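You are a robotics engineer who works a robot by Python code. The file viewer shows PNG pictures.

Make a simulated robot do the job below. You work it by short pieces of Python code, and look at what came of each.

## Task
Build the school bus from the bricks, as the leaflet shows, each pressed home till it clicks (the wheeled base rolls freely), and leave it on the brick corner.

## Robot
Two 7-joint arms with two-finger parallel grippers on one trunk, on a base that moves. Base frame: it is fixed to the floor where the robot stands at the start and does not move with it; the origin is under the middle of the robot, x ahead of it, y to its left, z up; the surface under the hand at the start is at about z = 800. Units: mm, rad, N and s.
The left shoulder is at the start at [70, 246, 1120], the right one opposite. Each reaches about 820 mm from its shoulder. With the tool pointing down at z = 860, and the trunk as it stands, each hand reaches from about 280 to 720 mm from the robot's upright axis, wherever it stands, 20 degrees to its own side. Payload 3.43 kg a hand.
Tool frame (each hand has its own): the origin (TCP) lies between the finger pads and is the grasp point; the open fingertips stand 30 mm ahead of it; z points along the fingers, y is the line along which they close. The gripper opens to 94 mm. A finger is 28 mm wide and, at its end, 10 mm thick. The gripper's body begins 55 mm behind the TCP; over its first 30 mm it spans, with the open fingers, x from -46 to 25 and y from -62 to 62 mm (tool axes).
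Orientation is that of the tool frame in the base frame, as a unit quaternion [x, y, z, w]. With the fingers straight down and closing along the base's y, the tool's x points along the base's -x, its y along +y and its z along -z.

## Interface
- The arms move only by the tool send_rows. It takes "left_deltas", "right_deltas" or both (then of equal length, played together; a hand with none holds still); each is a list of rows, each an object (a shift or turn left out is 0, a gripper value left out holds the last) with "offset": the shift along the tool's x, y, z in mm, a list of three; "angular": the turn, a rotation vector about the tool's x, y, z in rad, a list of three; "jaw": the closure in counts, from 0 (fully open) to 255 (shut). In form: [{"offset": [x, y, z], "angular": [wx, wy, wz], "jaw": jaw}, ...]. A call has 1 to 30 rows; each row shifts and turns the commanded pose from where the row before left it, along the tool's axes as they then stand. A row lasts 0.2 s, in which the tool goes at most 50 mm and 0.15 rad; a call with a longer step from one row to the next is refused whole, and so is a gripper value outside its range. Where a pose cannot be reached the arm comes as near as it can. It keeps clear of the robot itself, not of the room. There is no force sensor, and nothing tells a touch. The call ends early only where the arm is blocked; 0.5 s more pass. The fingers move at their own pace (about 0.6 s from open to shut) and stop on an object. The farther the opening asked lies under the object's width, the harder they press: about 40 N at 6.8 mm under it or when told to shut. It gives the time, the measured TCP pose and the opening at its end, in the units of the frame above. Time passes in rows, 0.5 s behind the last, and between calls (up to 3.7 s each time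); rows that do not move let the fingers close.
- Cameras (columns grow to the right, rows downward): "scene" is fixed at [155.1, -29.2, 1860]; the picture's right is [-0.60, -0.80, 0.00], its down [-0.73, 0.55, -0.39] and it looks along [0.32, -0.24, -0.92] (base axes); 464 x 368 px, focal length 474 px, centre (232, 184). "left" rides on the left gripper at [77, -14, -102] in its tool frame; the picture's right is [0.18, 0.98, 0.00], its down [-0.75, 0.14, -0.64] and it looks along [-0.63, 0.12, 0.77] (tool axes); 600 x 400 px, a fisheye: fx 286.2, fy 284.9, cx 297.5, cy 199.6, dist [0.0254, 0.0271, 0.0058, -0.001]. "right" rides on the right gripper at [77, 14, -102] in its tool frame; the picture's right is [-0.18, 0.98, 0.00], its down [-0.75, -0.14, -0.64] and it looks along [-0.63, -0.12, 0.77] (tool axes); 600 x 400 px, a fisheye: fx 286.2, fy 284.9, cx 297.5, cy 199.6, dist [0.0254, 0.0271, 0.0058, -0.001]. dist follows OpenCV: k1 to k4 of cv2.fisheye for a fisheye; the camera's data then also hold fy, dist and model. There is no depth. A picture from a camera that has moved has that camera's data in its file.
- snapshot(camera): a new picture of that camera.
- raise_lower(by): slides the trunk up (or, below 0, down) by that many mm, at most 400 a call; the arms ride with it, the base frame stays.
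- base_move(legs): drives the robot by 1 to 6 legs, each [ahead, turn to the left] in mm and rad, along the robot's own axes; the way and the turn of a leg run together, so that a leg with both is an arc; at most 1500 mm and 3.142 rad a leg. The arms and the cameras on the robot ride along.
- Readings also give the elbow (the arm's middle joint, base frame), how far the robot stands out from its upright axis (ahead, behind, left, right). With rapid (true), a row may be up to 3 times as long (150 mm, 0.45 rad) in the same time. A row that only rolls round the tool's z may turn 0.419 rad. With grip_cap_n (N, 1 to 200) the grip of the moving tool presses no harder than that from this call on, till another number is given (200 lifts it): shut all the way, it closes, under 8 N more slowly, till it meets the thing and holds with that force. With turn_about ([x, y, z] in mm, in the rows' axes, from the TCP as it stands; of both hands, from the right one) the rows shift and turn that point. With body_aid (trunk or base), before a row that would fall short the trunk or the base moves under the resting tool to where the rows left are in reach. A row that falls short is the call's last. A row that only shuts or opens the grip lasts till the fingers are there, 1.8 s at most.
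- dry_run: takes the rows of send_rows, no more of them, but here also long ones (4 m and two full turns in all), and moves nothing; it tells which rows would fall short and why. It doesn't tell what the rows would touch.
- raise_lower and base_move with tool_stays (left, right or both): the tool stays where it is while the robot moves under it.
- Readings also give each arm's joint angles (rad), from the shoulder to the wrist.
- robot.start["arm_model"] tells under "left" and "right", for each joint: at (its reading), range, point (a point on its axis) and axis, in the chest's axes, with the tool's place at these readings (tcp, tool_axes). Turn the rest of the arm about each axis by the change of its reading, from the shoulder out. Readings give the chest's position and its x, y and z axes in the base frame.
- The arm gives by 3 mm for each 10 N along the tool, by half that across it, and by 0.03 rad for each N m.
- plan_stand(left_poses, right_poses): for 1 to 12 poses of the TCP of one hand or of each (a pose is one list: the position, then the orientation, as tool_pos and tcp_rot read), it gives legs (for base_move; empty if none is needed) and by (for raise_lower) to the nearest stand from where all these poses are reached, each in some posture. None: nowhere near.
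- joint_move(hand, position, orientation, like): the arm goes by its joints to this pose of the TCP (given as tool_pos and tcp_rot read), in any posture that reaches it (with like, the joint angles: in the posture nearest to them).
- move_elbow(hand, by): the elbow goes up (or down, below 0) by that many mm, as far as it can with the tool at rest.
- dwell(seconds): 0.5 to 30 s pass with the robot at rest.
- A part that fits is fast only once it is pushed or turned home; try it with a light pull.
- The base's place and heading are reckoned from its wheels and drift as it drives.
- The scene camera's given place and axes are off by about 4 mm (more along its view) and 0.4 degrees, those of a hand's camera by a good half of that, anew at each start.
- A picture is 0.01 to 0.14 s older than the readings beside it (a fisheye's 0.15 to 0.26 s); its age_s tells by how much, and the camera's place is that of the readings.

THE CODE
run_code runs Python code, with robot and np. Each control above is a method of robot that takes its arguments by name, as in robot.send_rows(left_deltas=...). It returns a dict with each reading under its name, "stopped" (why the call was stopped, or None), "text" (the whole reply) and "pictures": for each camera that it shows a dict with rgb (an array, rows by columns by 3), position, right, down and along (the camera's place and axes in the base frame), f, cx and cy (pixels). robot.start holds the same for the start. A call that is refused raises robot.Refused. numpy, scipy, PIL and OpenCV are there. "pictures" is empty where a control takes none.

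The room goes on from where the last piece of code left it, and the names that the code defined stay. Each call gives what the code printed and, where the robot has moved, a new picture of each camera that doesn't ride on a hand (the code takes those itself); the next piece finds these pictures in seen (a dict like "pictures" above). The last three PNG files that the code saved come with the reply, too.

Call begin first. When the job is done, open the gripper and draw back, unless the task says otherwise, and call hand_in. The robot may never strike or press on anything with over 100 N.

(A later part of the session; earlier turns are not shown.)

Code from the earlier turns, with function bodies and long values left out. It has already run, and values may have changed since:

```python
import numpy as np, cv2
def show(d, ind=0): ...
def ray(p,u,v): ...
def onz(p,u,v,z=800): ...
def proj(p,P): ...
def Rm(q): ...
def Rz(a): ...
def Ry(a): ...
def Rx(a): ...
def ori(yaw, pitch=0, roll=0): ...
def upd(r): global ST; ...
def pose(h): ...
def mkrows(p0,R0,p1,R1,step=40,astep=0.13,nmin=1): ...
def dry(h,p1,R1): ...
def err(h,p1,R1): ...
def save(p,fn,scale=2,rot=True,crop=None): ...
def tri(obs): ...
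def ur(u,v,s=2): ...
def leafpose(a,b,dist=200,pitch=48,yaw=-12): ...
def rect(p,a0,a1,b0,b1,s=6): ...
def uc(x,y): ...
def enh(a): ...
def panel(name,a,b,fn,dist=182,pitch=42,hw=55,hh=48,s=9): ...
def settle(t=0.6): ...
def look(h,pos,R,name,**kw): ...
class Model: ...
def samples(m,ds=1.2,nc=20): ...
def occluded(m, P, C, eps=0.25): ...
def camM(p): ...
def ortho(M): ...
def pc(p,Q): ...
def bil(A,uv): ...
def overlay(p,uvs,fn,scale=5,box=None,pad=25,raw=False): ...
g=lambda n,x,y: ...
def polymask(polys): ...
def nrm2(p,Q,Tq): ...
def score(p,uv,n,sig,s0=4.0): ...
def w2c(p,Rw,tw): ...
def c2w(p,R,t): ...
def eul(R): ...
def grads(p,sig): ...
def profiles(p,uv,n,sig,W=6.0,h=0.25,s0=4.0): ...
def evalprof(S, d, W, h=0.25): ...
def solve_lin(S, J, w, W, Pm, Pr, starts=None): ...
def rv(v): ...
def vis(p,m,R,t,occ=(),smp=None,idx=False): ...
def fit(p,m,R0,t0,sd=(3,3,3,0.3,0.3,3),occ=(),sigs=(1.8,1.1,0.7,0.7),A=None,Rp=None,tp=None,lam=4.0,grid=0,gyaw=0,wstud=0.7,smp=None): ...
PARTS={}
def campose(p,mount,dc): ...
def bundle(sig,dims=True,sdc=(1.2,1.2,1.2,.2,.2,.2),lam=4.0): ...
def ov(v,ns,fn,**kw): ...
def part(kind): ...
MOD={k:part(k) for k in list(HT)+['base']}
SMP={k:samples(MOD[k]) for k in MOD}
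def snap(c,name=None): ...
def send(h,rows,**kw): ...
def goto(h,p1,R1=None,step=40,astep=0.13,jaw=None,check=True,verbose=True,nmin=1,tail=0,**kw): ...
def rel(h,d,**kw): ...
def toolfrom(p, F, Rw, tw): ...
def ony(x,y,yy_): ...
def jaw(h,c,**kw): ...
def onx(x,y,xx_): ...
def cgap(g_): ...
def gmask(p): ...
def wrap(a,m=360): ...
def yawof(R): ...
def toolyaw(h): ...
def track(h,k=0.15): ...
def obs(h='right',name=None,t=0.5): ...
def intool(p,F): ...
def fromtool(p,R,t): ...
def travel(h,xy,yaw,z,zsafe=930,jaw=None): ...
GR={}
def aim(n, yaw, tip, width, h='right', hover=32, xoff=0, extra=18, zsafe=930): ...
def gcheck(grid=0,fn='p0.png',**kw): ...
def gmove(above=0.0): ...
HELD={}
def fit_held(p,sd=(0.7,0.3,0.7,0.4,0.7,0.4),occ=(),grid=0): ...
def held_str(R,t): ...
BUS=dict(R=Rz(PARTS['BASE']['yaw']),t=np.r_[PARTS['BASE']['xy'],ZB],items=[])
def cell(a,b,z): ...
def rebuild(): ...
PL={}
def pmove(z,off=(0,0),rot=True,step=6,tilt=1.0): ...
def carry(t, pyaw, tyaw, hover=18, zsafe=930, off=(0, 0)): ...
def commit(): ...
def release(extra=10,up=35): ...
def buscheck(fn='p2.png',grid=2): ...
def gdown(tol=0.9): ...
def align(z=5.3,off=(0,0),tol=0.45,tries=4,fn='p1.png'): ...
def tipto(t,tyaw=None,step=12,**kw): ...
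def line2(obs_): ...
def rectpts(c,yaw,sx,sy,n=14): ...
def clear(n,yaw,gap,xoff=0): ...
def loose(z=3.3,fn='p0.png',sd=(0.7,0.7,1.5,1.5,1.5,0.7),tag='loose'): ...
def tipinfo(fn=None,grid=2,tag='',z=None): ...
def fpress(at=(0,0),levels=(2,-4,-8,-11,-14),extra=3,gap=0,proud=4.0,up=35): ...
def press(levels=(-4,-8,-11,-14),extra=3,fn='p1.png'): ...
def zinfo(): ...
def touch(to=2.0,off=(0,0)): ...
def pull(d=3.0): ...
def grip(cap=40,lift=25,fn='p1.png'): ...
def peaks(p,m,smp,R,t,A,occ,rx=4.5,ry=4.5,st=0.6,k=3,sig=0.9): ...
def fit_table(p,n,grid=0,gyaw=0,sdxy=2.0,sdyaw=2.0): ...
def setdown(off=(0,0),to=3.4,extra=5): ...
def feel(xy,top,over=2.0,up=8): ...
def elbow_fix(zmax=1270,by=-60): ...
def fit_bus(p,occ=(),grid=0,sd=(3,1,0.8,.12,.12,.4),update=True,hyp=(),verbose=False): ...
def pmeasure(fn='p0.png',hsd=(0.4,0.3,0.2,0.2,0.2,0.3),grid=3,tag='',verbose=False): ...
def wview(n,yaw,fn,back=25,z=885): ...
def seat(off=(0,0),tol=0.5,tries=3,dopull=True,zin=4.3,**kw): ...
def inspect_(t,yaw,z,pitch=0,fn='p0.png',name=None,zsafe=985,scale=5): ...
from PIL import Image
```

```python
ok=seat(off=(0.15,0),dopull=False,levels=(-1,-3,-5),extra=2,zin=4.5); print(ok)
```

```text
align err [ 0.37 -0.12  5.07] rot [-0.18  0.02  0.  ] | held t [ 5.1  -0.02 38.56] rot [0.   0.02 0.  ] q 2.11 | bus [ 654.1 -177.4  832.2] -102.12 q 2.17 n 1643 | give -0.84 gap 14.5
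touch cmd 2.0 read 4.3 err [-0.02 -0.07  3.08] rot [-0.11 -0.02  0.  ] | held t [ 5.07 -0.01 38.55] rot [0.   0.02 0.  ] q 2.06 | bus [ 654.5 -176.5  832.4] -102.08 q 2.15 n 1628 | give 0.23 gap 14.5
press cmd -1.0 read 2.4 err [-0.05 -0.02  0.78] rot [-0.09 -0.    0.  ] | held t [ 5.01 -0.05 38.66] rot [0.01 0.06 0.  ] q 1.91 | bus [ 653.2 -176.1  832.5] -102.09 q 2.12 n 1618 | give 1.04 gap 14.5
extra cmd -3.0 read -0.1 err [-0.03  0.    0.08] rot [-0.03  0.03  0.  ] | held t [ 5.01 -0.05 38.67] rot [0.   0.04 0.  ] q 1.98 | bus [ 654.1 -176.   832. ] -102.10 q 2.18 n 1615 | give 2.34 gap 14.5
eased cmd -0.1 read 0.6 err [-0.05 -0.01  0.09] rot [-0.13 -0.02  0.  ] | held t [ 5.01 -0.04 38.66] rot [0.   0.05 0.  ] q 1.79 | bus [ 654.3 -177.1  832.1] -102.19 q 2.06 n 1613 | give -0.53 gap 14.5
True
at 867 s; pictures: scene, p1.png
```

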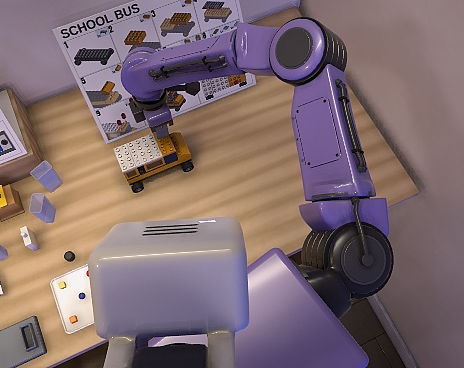

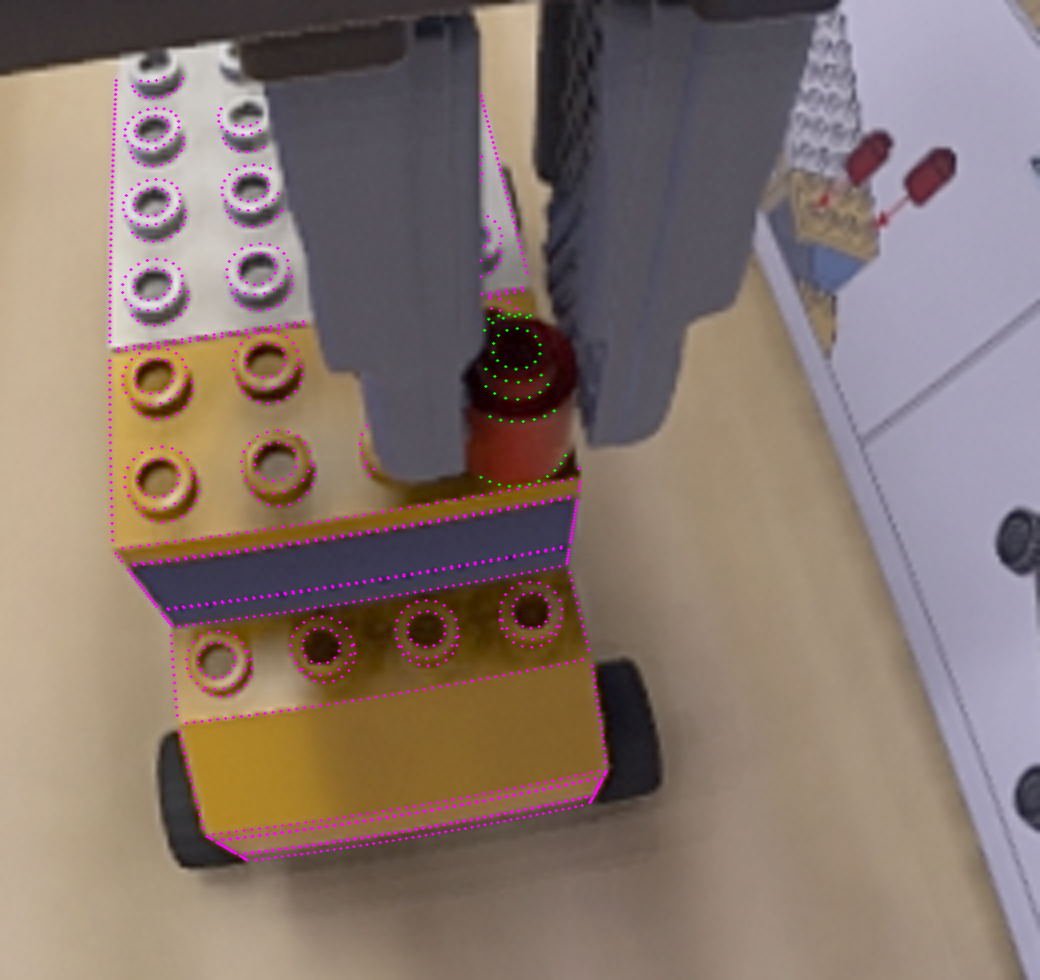

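```python
ok=press(levels=(-5.5,),extra=0); print(ok)
if ok:
    release(extra=10,up=35); loose(0,'p0.png'); commit()
```

```text
press cmd -5.5 read 0.3 err [-0.04 -0.01 -0.21] rot [0.17 0.01 0.  ] | held t [ 5.02 -0.05 38.67] rot [-0.    0.05  0.  ] q 1.96 | bus [ 653.6 -177.1  831.9] -102.12 q 2.12 n 1608 | give 4.56 gap 14.5
eased cmd -0.4 read 0.3 err [-0.03 -0.08 -0.1 ] rot [-0.   -0.03  0.  ] | held t [ 5.01 -0.03 38.67] rot [0.01 0.05 0.  ] q 1.95 | bus [ 653.9 -176.7  832. ] -102.29 q 2.15 n 1612 | give -0.44 gap 14.5
True
loose err [ 0.09 -0.06 -0.16] rot [-0.08 -0.51  0.  ] q [2.09, 2.08] 98 | bus [ 653.9 -176.6  831.3] -102.26 2.18
placed ['Y2', 'Y1', 'Y5', 'Y4', 'Y3', 'K3', 'K4', 'K2', 'K1', 'SL', 'B2', 'B1', 'U2', 'U1', 'T1', 'T2', 'YP', 'W44', 'W24', 'R2']
at 872 s; pictures: scene, p1.png, p0.png
```

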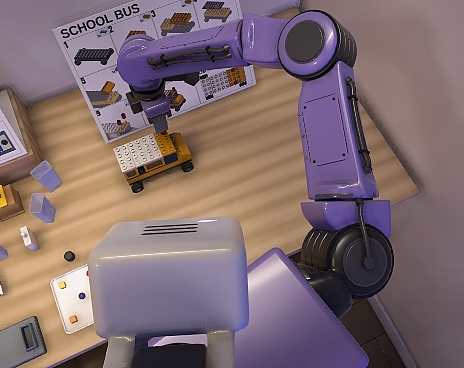

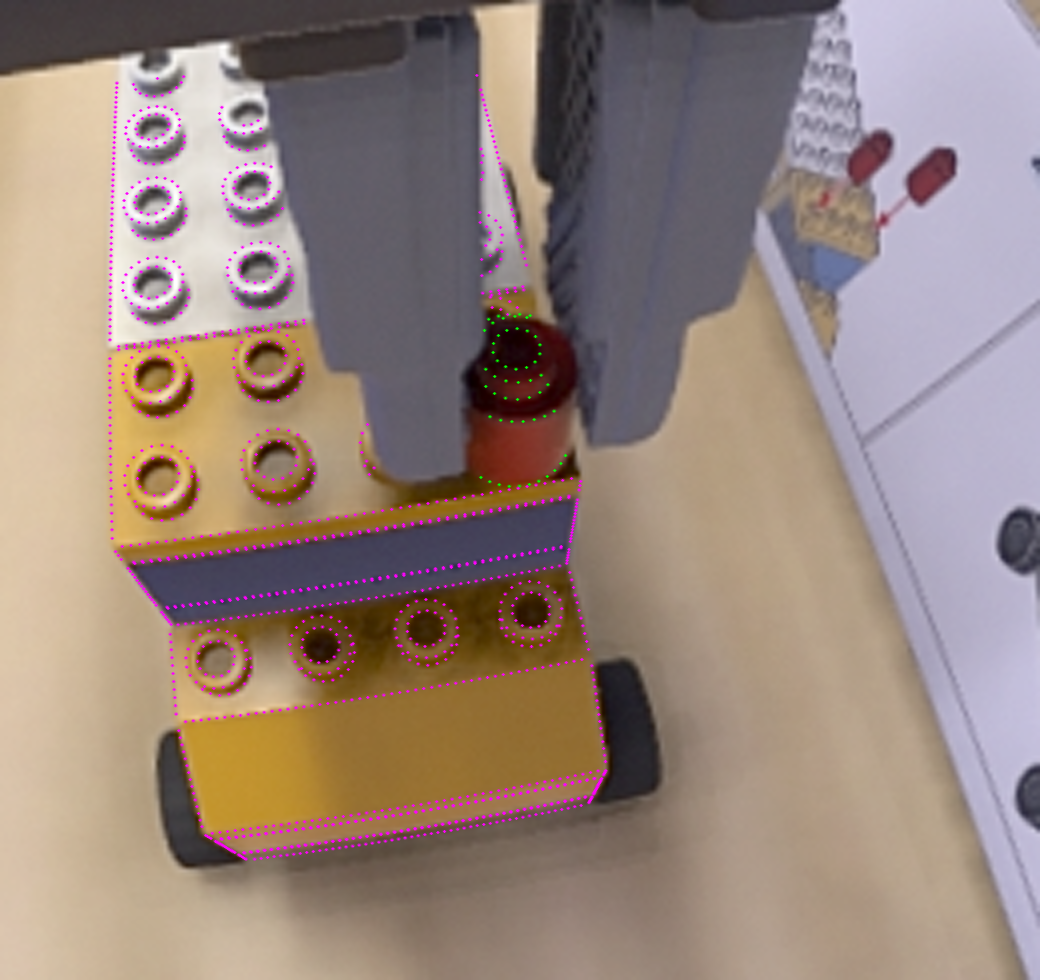

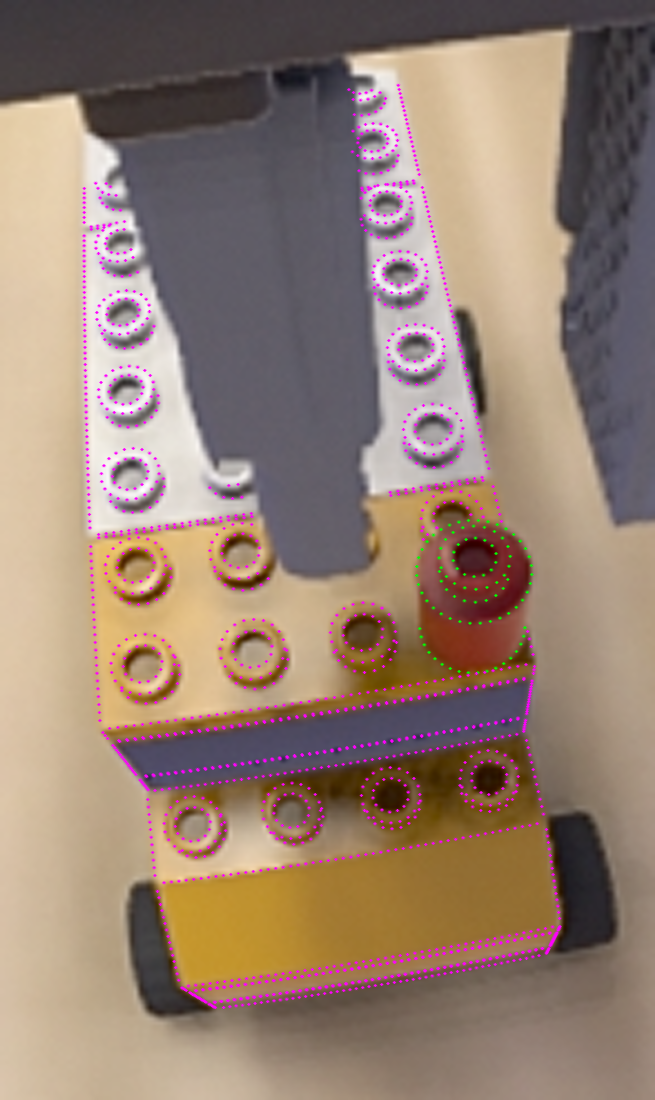

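```python
print(clear('R1',60,40,5))
aim('R1',60,8,16,extra=24,zsafe=995,hover=35,xoff=5)
```

```text
[(56.8, 'tray'), (78.3, 'bus'), (95.4, 'knob')]
travel: at [536.7, -18.5, 871.8] yaw 60.0 elbow [459.8, -229.3, 1310.5] q [1.936, 0.009, 0.681, 1.714, -0.962, -0.813, 0.511]
R1 world [531.6 -21.9 799.6] -0.0 q 1.64 n 98 | in tool [ 4.62  2.54 72.19] to go [ -1.97   1.48 -34.2 ] dyaw 0
at 877 s; pictures: scene, p0.png
```

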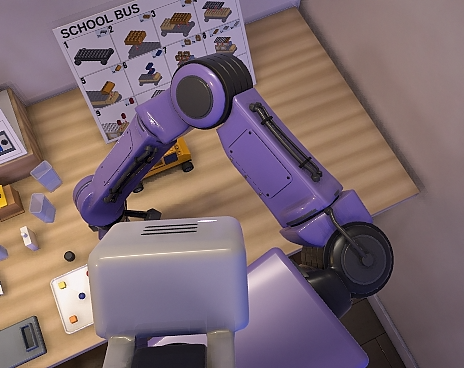

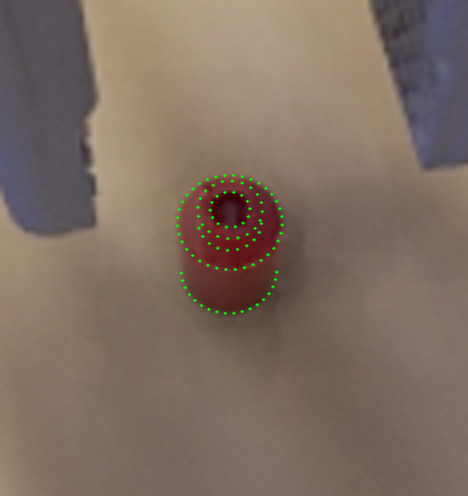

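```python
gmove(above=4); gcheck(); gdown(tol=0.7)
if np.abs(GR['d']).max()<1.2: grip(cap=25)
```

```text
R1 world [532.3 -22.1 799.5] -0.0 q 1.68 n 99 | in tool [ 5.46 -0.25 41.3 ] to go [-0.01 -0.54 -3.3 ] dyaw 0
R1 world [530.3 -22.5 799.4] -0.0 q 1.77 n 99 | in tool [ 4.78 -0.35 38.79] to go [ 0.42  0.02 -0.79] dyaw 0
R1 world [530.3 -22.4 799.4] -0.0 q 1.79 n 99 | in tool [ 4.82 -0.31 38.86] to go [ 0.36 -0.   -0.86] dyaw 0
R1 world [531.9 -22.6 799.4] -0.0 q 1.56 n 99 | in tool [ 4.9   0.73 37.61] to go [-0.58  0.45  0.38] dyaw 0
gap 14.8 14.8
held free t [ 4.39  0.05 37.78] rot [-0.13  0.46  0.  ] q 2.21
held t [ 4.4   0.01 37.58] rot [-0.01  0.03  0.  ] q 2.19 n 55 gap 14.8
at 885 s; pictures: scene, p0.png, p1.png
```

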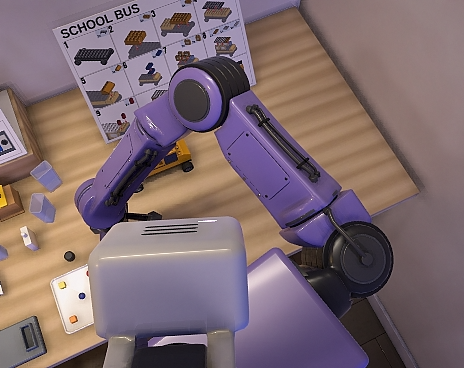

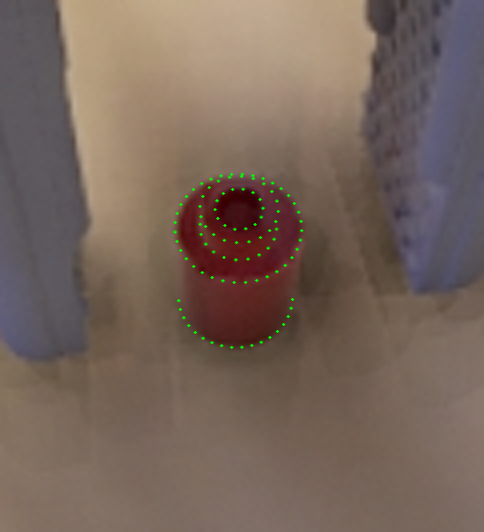

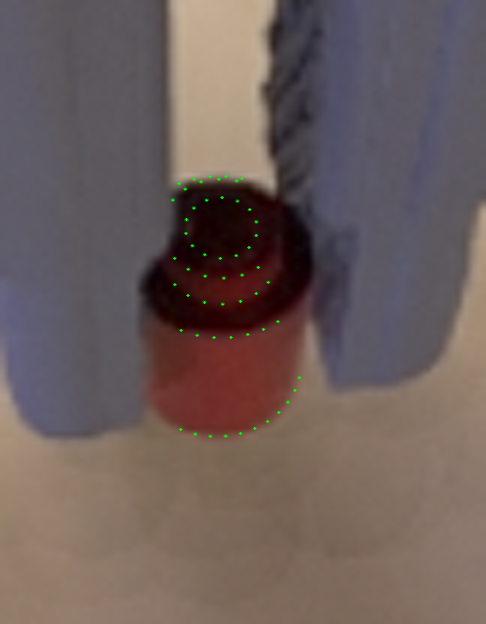

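```python
carry(cell(7.5,0.5,70.4),0,77.5,hover=20,zsafe=1000); PL['occ']=True; pmeasure(); pmove(9,tilt=0); pmeasure(fn='p1.png')
```

```text
travel: at [622.5, -206.8, 959.2] yaw 77.5 elbow [408.2, -396.2, 1326.2] q [2.056, 0.618, 0.703, 1.731, -0.894, -1.154, -0.206]
 err [ 1.56 -0.33 20.32] rot [-0.2  -0.03  0.  ] | held t [ 4.37  0.02 37.59] rot [-0.01  0.05 -0.  ] q 2.17 | bus [ 654.9 -176.9  830.7] -102.64 q 1.85 n 1779 | give 0.41 gap 14.8
 err [-0.24  0.53  7.85] rot [-0.28 -0.11  0.  ] | held t [ 4.4  -0.02 37.59] rot [-0.01  0.07  0.  ] q 2.08 | bus [ 654.1 -176.8  831. ] -102.76 q 1.84 n 1664 | give -0.75 gap 14.8
at 891 s; pictures: scene, p0.png, p1.png
```

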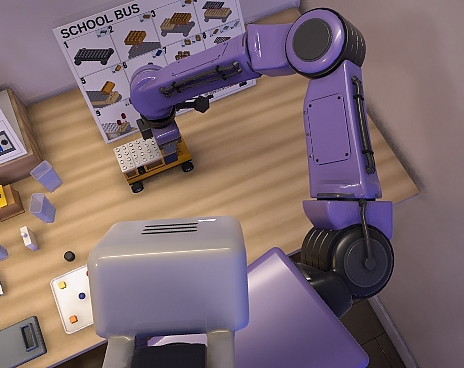

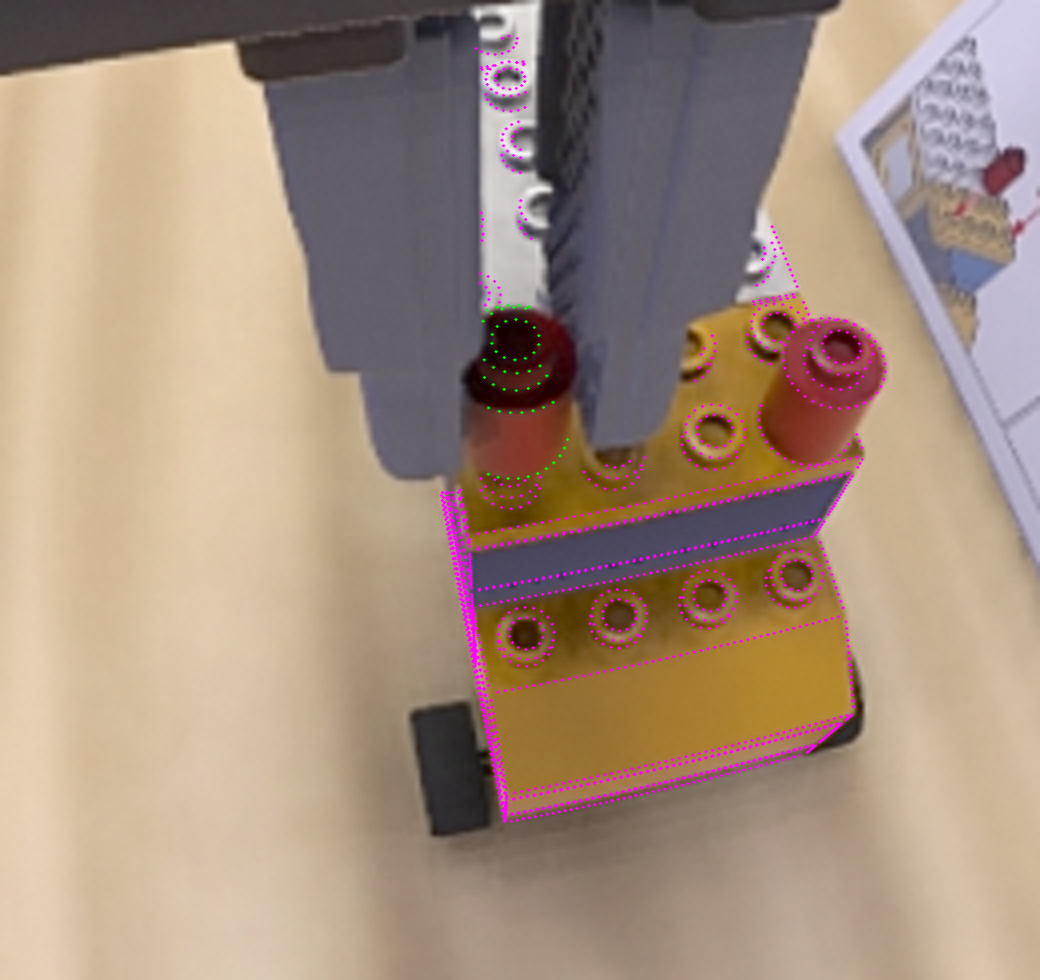

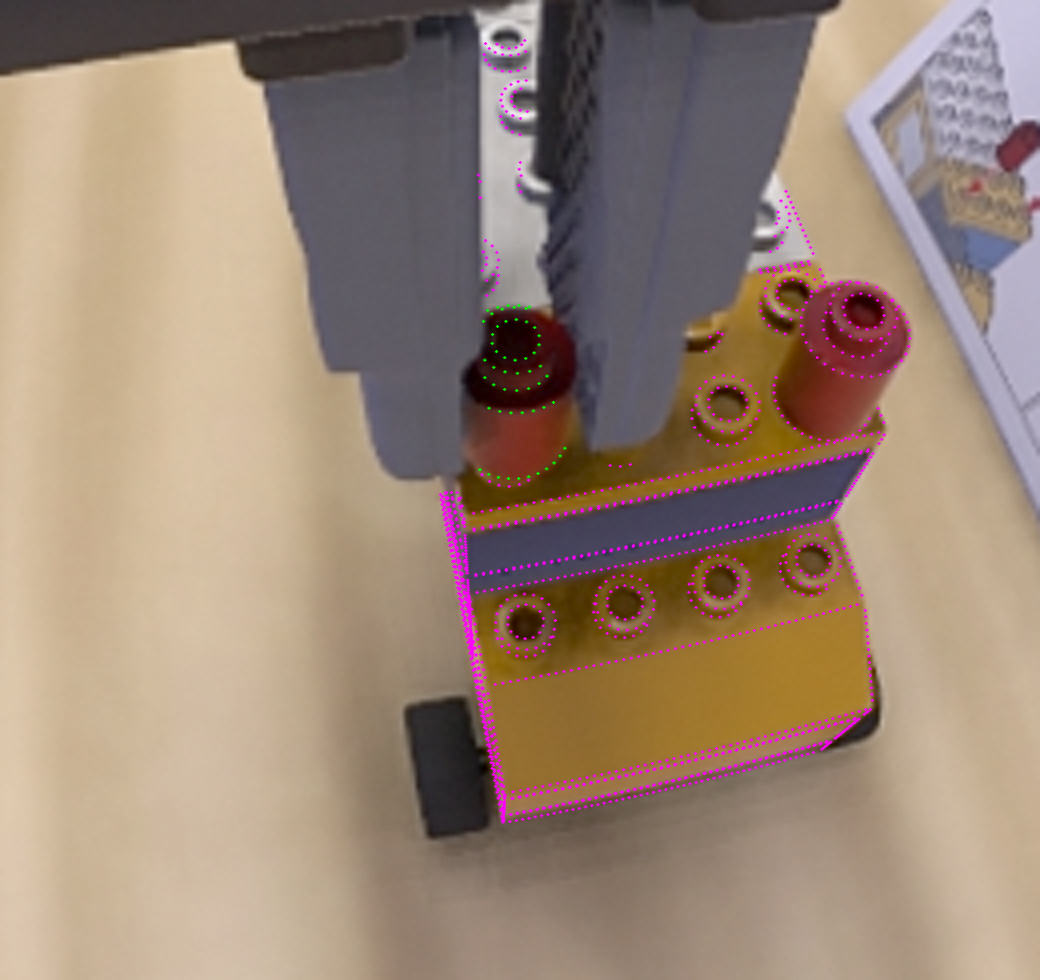

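```python
ok=seat(off=(0,0),dopull=False,levels=(-1,-3,-5),extra=2.5,zin=4.3); print(ok)
```

```text
align err [-0.73 -0.36  5.84] rot [-0.24 -0.1   0.  ] | held t [ 4.39 -0.03 37.58] rot [-0.01  0.07  0.  ] q 1.98 | bus [ 654.9 -176.7  831.3] -102.75 q 1.77 n 1664 | give -0.22 gap 14.8
  up err [-0.69 -0.23  7.89] rot [-0.28 -0.02  0.  ] | held t [ 4.37 -0.02 37.59] rot [-0.01  0.06  0.  ] q 2.14 | bus [ 654.7 -176.3  830.8] -102.78 q 1.85 n 1684 | give -0.16 gap 14.8
align err [-0.26  0.79  5.77] rot [-0.25 -0.03  0.  ] | held t [ 4.4   0.   37.57] rot [-0.01  0.08  0.  ] q 2.17 | bus [ 654.4 -176.5  831.2] -102.83 q 1.89 n 1660 | give 0.30 gap 14.8
  up err [-0.44  1.01  7.5 ] rot [-0.24 -0.04  0.  ] | held t [ 4.38 -0.05 37.59] rot [-0.01  0.06  0.  ] q 2.09 | bus [ 654.1 -177.1  831.6] -102.78 q 1.84 n 1670 | give 0.05 gap 14.8
align err [ 0.63 -0.25  5.12] rot [-0.34 -0.04  0.  ] | held t [ 4.42 -0.02 37.59] rot [-0.01  0.07  0.  ] q 2.05 | bus [ 653.5 -177.1  830.7] -102.85 q 1.81 n 1649 | give -0.13 gap 14.8
  up err [ 0.57 -0.24  7.3 ] rot [-0.17 -0.05  0.  ] | held t [ 4.39 -0.02 37.57] rot [-0.01  0.08  0.  ] q 2.16 | bus [ 654.2 -177.4  830.9] -102.67 q 1.81 n 1654 | give 0.03 gap 14.8
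align err [ 0.57 -0.08  5.06] rot [-0.25 -0.06  0.  ] | held t [ 4.44 -0.02 37.59] rot [-0.01  0.07  0.  ] q 2.07 | bus [ 654.8 -176.6  831.8] -102.82 q 1.81 n 1642 | give -0.19 gap 14.8
touch cmd 2.0 read 1.7 err [ 0.41 -0.15  3.15] rot [-0.25 -0.09  0.  ] | held t [ 4.41 -0.01 37.59] rot [-0.    0.07  0.  ] q 1.98 | bus [ 654.5 -176.2  831.3] -102.77 q 1.74 n 1629 | give 0.95 gap 14.8
press cmd -1.0 read 0.5 err [ 0.43 -0.14  0.52] rot [-0.22 -0.23  0.  ] | held t [ 4.41 -0.03 37.61] rot [-0.01  0.2   0.  ] q 1.95 | bus [ 655.1 -175.1  831.9] -102.73 q 1.79 n 1610 | give 1.34 gap 14.8
extra cmd -3.5 read 0.3 err [ 0.5  -0.18  0.37] rot [-0.04 -0.11  0.  ] | held t [ 4.42 -0.02 37.6 ] rot [-0.01  0.21  0.  ] q 1.97 | bus [ 654.4 -174.7  832.8] -102.69 q 1.81 n 1607 | give 3.69 gap 14.8
eased cmd 0.2 read -1.9 err [ 0.39 -0.09  0.13] rot [-0.18 -0.23  0.  ] | held t [ 4.43 -0.02 37.6 ] rot [0.   0.23 0.  ] q 1.93 | bus [ 654.5 -175.9  831.5] -102.67 q 1.79 n 1608 | give -0.23 gap 14.8
True
at 903 s; pictures: scene, p1.png
```

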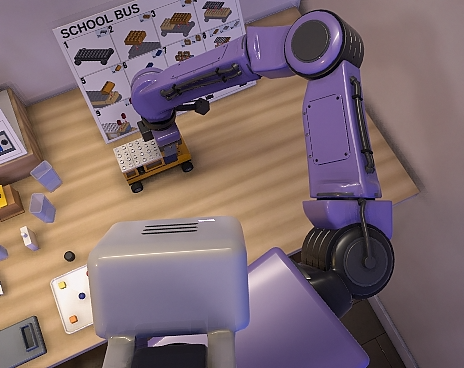

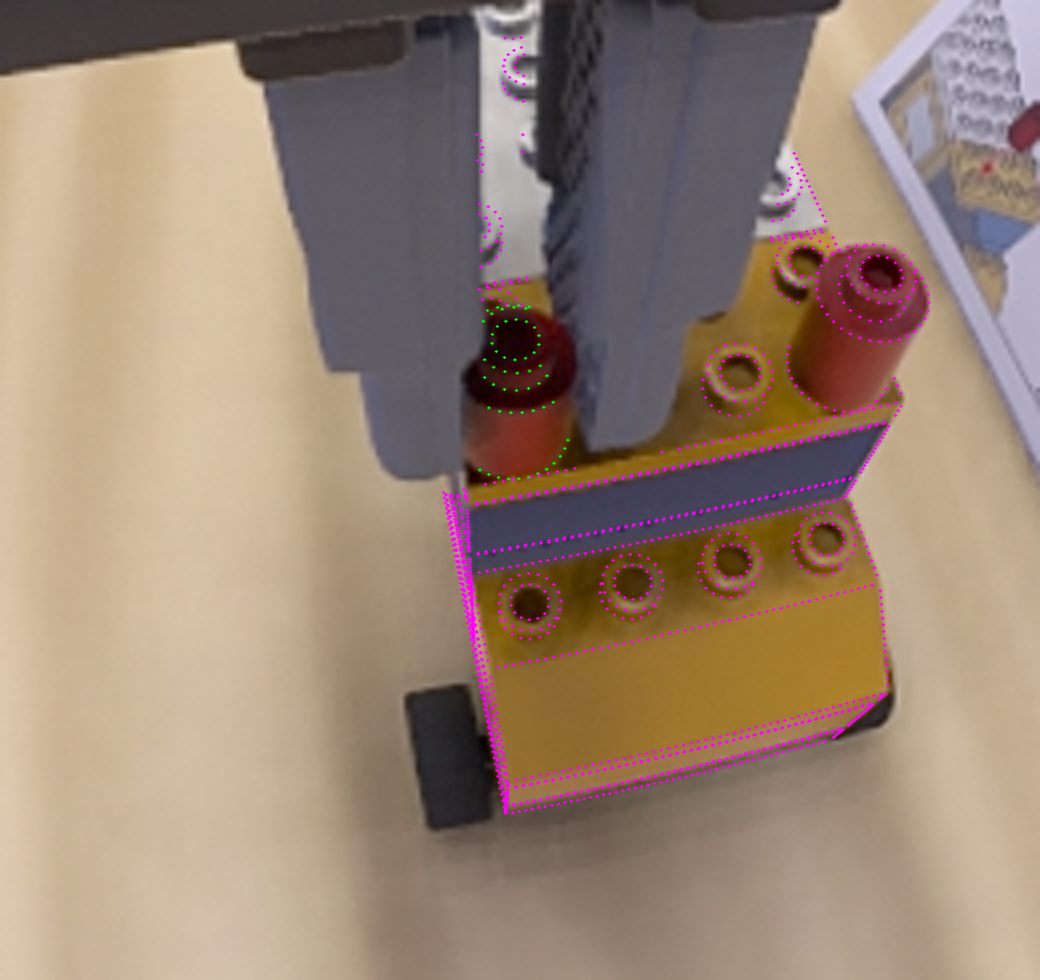

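```python
ok=press(levels=(-5.5,),extra=0); print(ok)
if ok:
    release(extra=10,up=35); loose(0,'p0.png'); commit()
```

```text
press cmd -5.5 read -1.6 err [ 0.37 -0.03  0.06] rot [-0.02 -0.18  0.  ] | held t [ 4.42 -0.01 37.6 ] rot [-0.    0.22  0.  ] q 1.92 | bus [ 654.8 -175.6  832.1] -102.72 q 1.77 n 1606 | give 5.38 gap 14.8
eased cmd -0.1 read -1.4 err [ 0.54 -0.03  0.34] rot [-0.25 -0.2   0.  ] | held t [ 4.42 -0.01 37.6 ] rot [0.   0.24 0.  ] q 1.95 | bus [ 654.7 -175.4  831.6] -102.81 q 1.81 n 1605 | give 0.30 gap 14.8
True
loose err [ 0.13 -0.02 -0.3 ] rot [-0.78 -0.29  0.  ] q [1.94, 1.91] 98 | bus [ 654.5 -175.   831.2] -102.49 1.95
placed ['Y2', 'Y1', 'Y5', 'Y4', 'Y3', 'K3', 'K4', 'K2', 'K1', 'SL', 'B2', 'B1', 'U2', 'U1', 'T1', 'T2', 'YP', 'W44', 'W24', 'R2', 'R1']
at 908 s; pictures: scene, p1.png, p0.png
```

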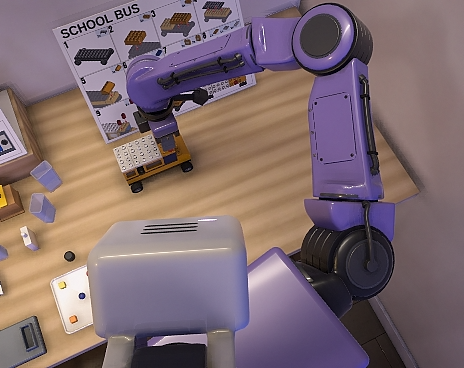

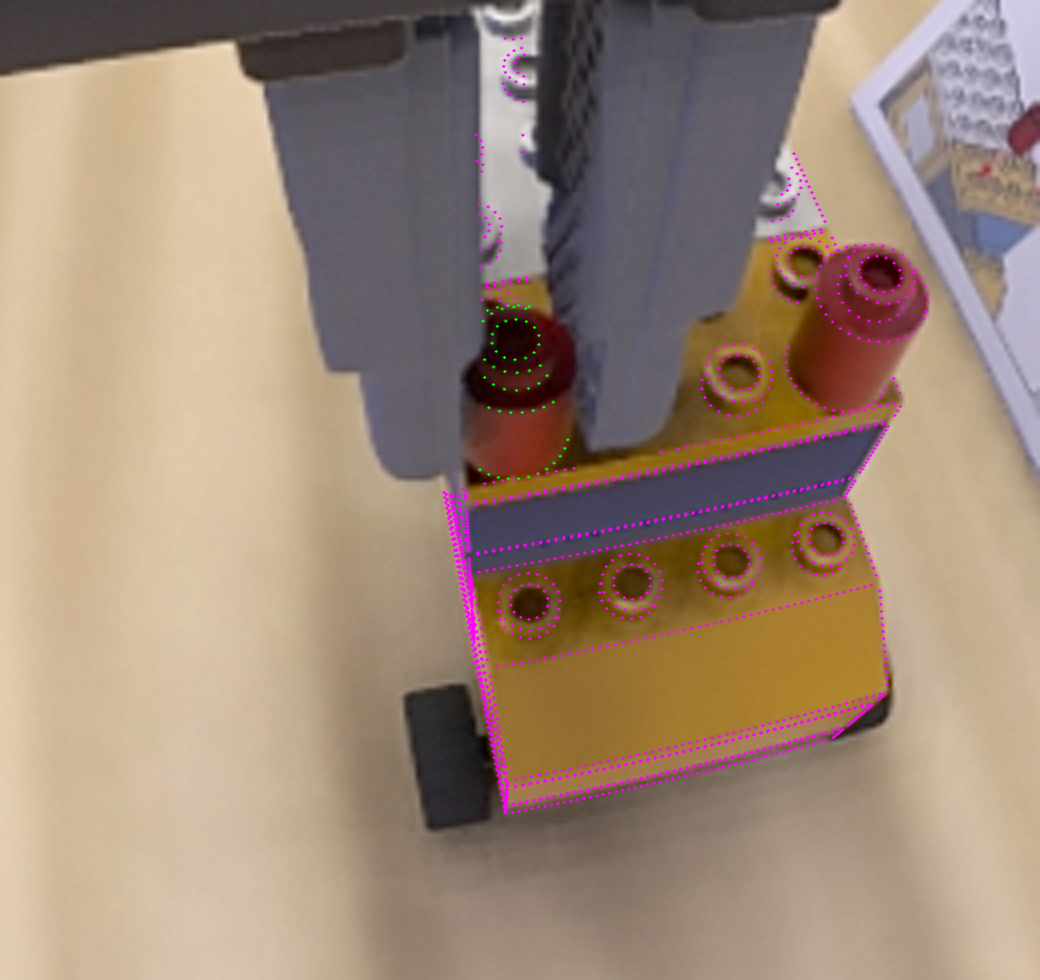

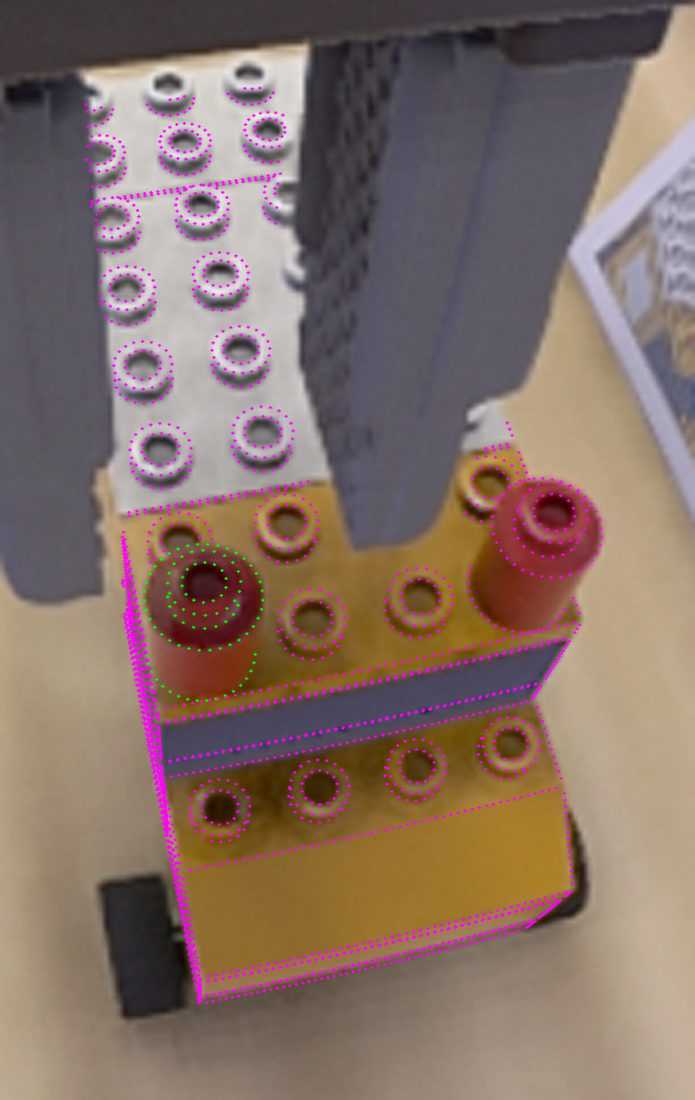

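```python
p,F=inspect_((5,-75),-12.5,972,pitch=26,fn='p0.png',zsafe=1005,scale=6)
```

```text
travel: at [580.1, -164.5, 1004.0] yaw -12.5 elbow [387.4, -319.7, 1416.4] q [2.41, 0.309, 0.438, 1.913, -0.541, -0.901, 1.223]
bus [ 654.7 -177.3  832.2] -102.22 2.69 3350
at 915 s; pictures: scene, p0.png, p0o.png
```

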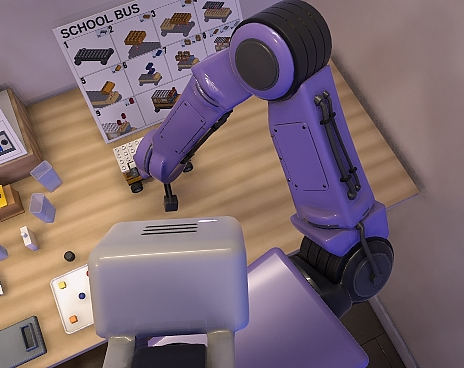

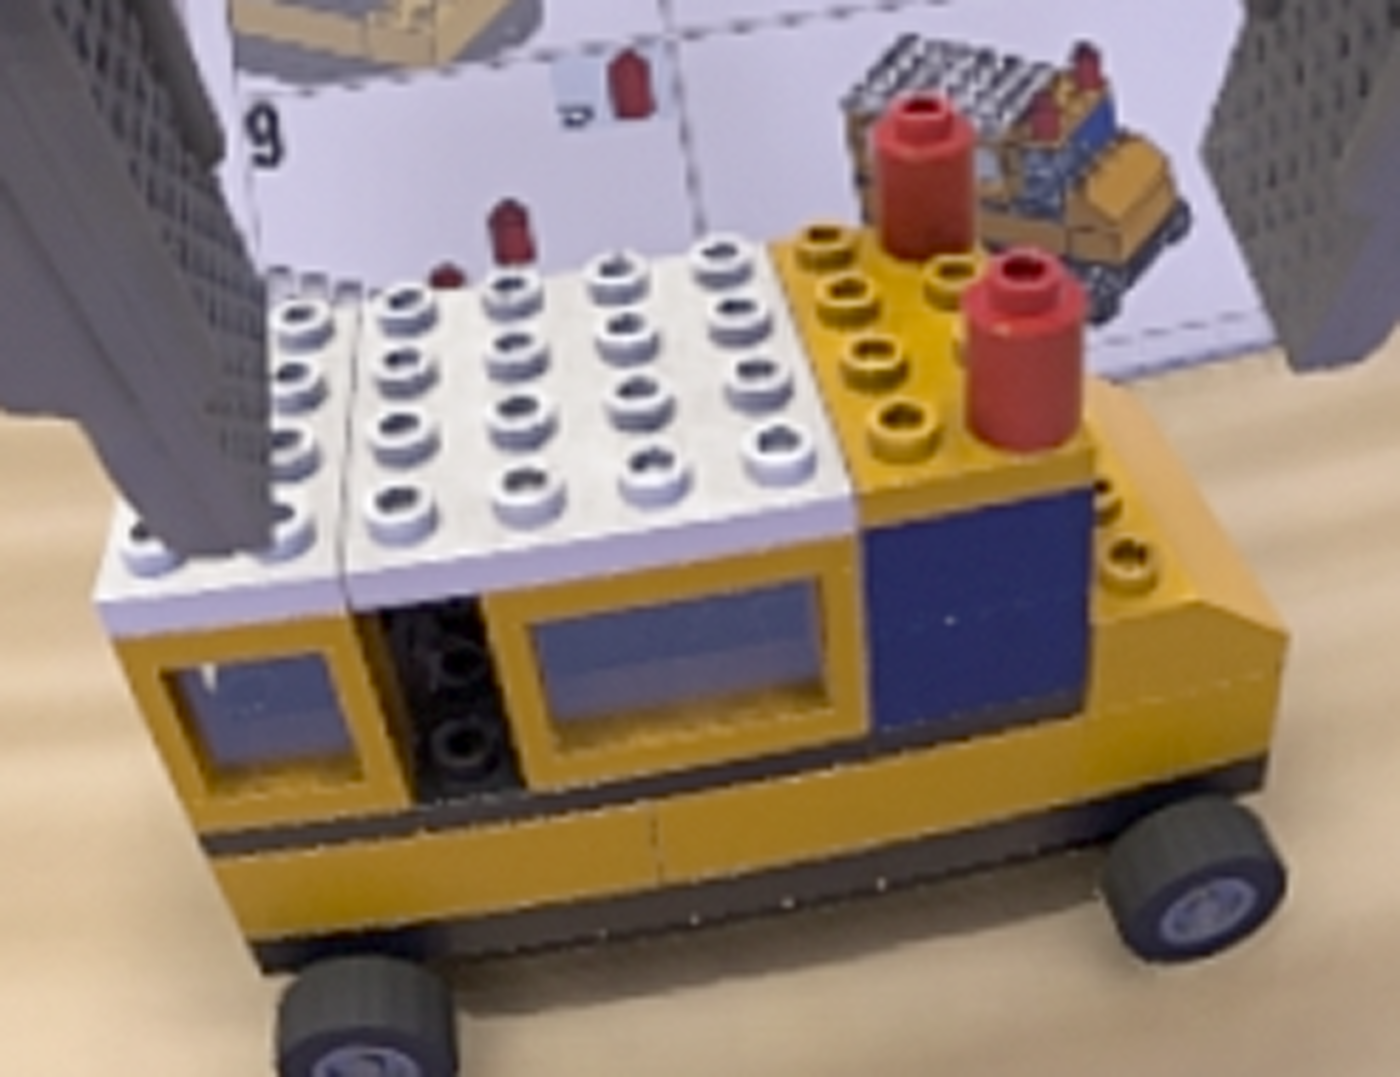

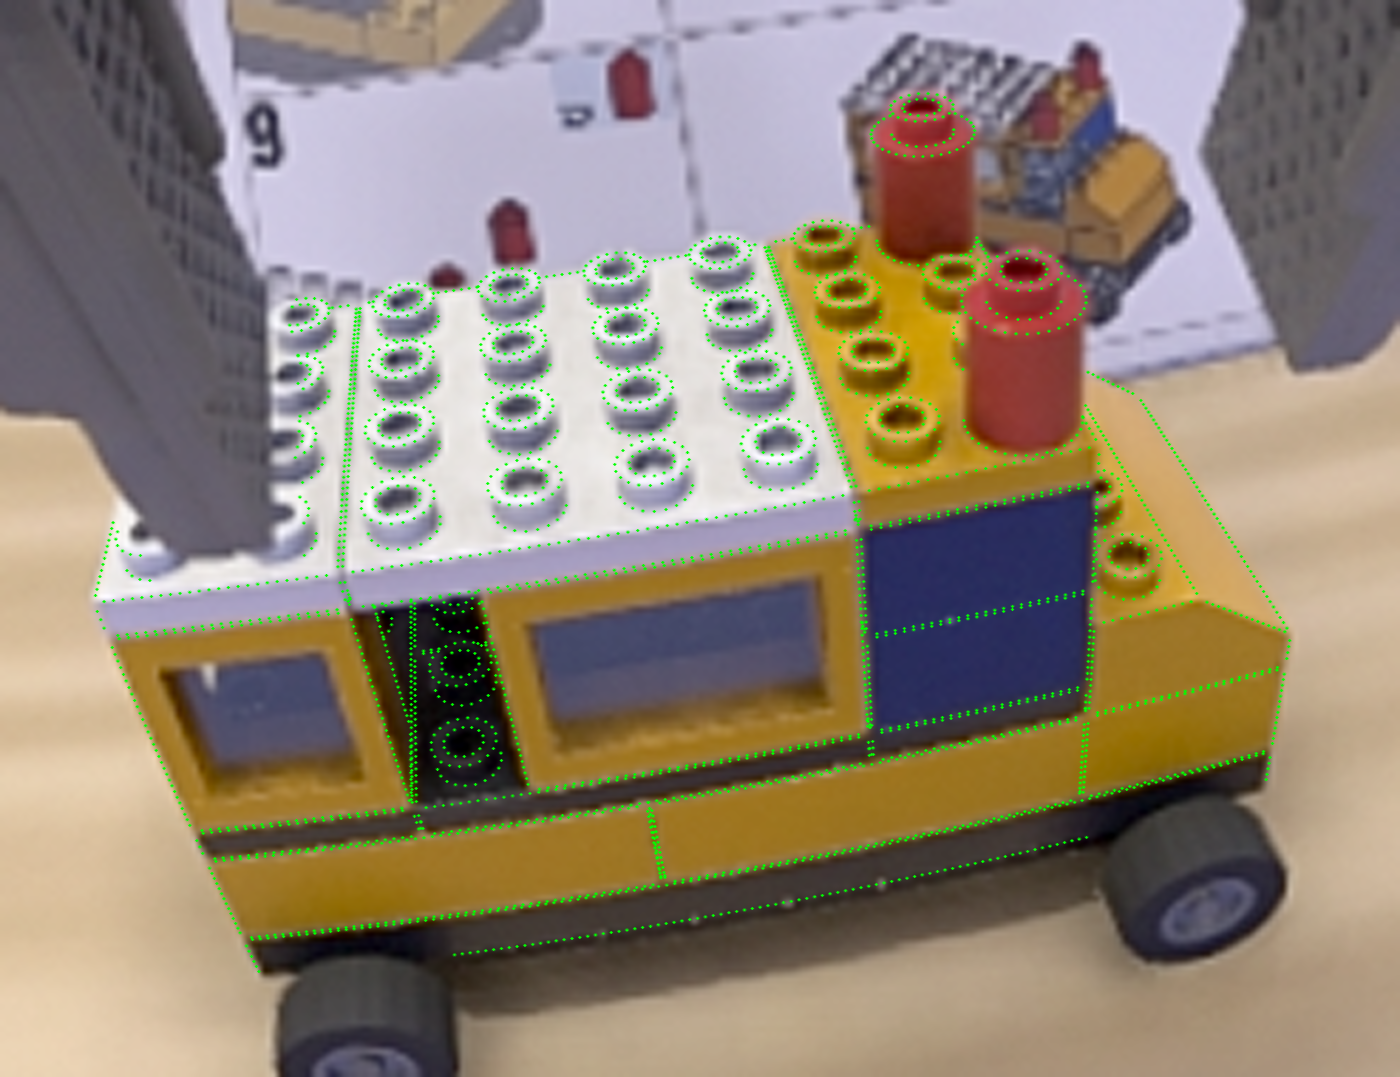

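```python
def partfit(p,F,names):
    Rb,tb=F['R'],F['t']
    for n,k,t,yw in BUS['items']:
        if n in names:
            occ=[(MOD[k2],Rb@Rz(y2),Rb@t2+tb) for n2,k2,t2,y2 in BUS['items'] if n2!=n]
            try:
                f=fit(p,MOD[k],Rb@Rz(yw),Rb@t+tb,sd=[0.05,0.05,1.5,0.05,0.05,0.02],A=Rb,occ=occ,smp=SMP[k],sigs=(1.2,0.8,0.7))
                print(n,(Rb.T@(f['t']-tb)-t).round(2),'q',round(f['q'],2),f['n'])
            except Exception as e: print(n,'no fit',e)
partfit(p,F,['W24','W44','YP','R1','R2','SL'])
rel('right',[0,0,30],step=20,verbose=False)
p,F=inspect_((-95,-60),-50,965,pitch=22,fn='p0.png',zsafe=1005,scale=6)
partfit(p,F,['W24','W44','YP','R1','R2'])
```

```text
SL [-0.01  0.   -0.24] q 1.82 235
YP [-0.02  0.    0.03] q 3.05 348
W44 [0.05 0.   0.  ] q 2.99 942
W24 [-0.05 -0.01  0.02] q 2.57 210
R2 [-0.   0.  -0.1] q 2.57 88
R1 [0.   0.   0.05] q 2.4 91
travel: at [616.8, -70.2, 1005.8] yaw -50.0 elbow [424.3, -266.8, 1390.2] q [2.227, 0.133, 0.632, 1.63, -0.464, -1.047, 2.012]
bus [ 654.1 -176.7  832.9] -102.41 2.64 3602
YP [-0.    0.   -0.01] q 2.84 327
W44 [ 0.   -0.01  0.03] q 2.79 911
W24 [-0.02  0.01 -0.02] q 2.65 558
R2 [-0.    0.   -0.02] q 2.61 88
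R1 [ 0.   -0.   -0.07] q 2.59 61
at 920 s; pictures: scene, p0.png, p0o.png
```

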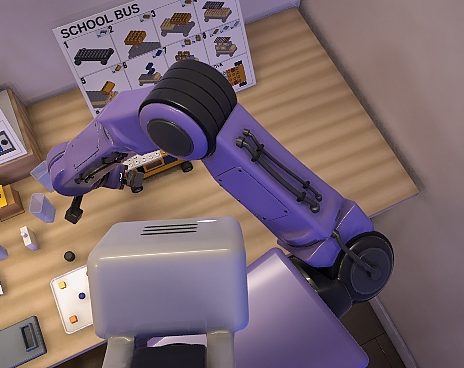

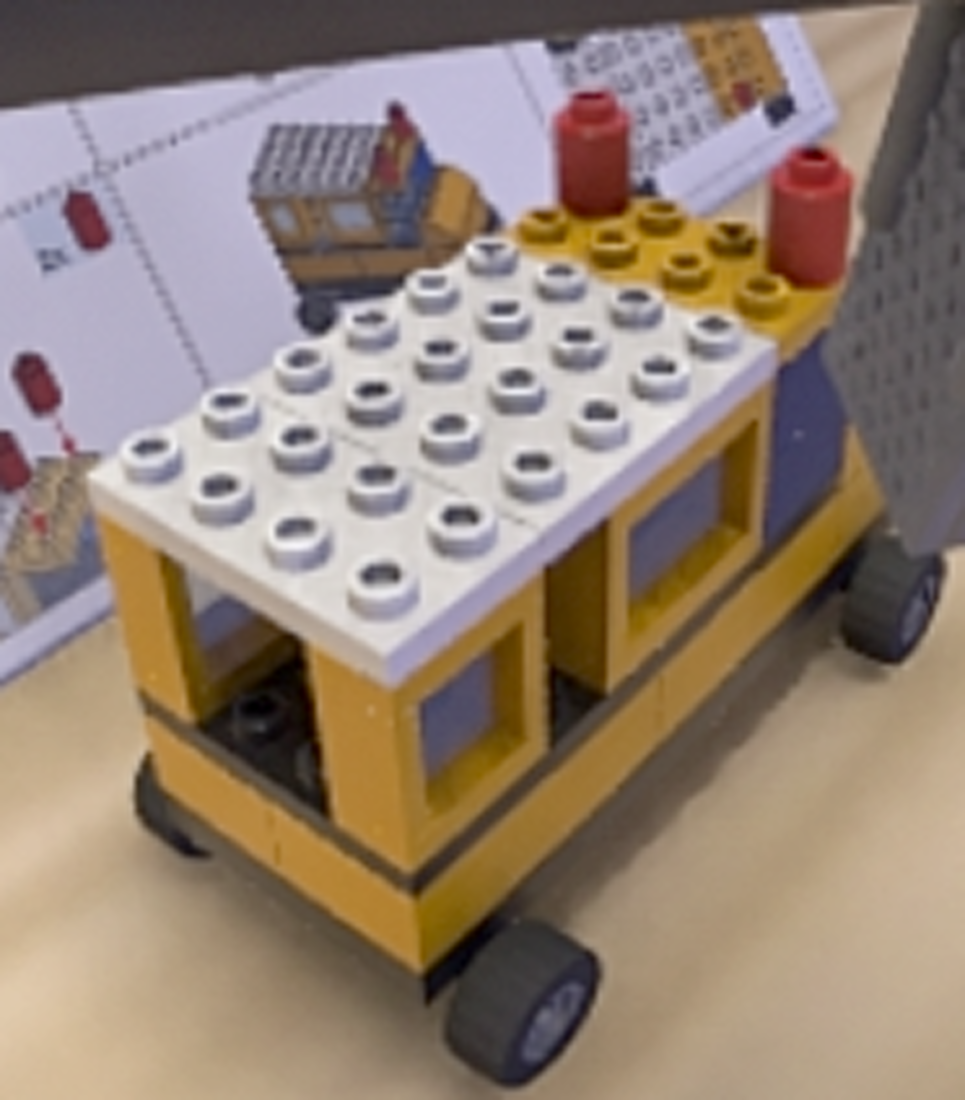

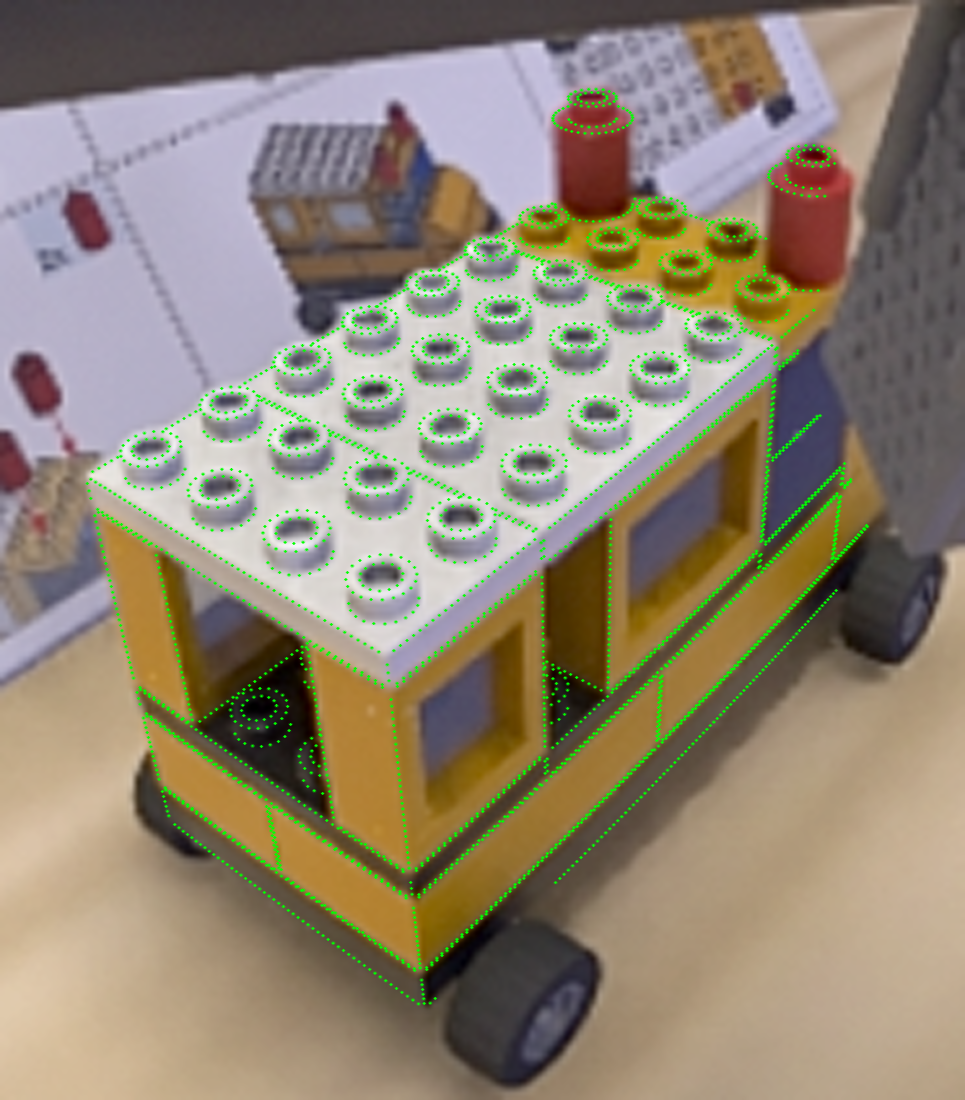

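```python
rel('right',[0,0,45],step=20,verbose=False)
goto('right',np.array([600,-200,1030]),ori(-10,10),step=30,verbose=False)
goto('right',np.array([540,-430,1030]),ori(0,0),step=30,verbose=True)
robot.dwell(seconds=2)
s=robot.snapshot(camera='scene')['pictures']['scene']['rgb']; s0=robot.start['pictures']['scene']['rgb']
Image.fromarray(np.hstack([s0,s])).resize((1856,736),Image.LANCZOS).save('p0.png')
print([n for n in PARTS if n not in [i[0] for i in BUS['items']]])
```

```text
right at [539.9, -428.2, 1030.7] err [-0.1  1.8  0.7] [ 0.46 -0.34  0.34] gap 93.5 t 924.8
['BASE']
at 927 s; pictures: scene, p0.png
```

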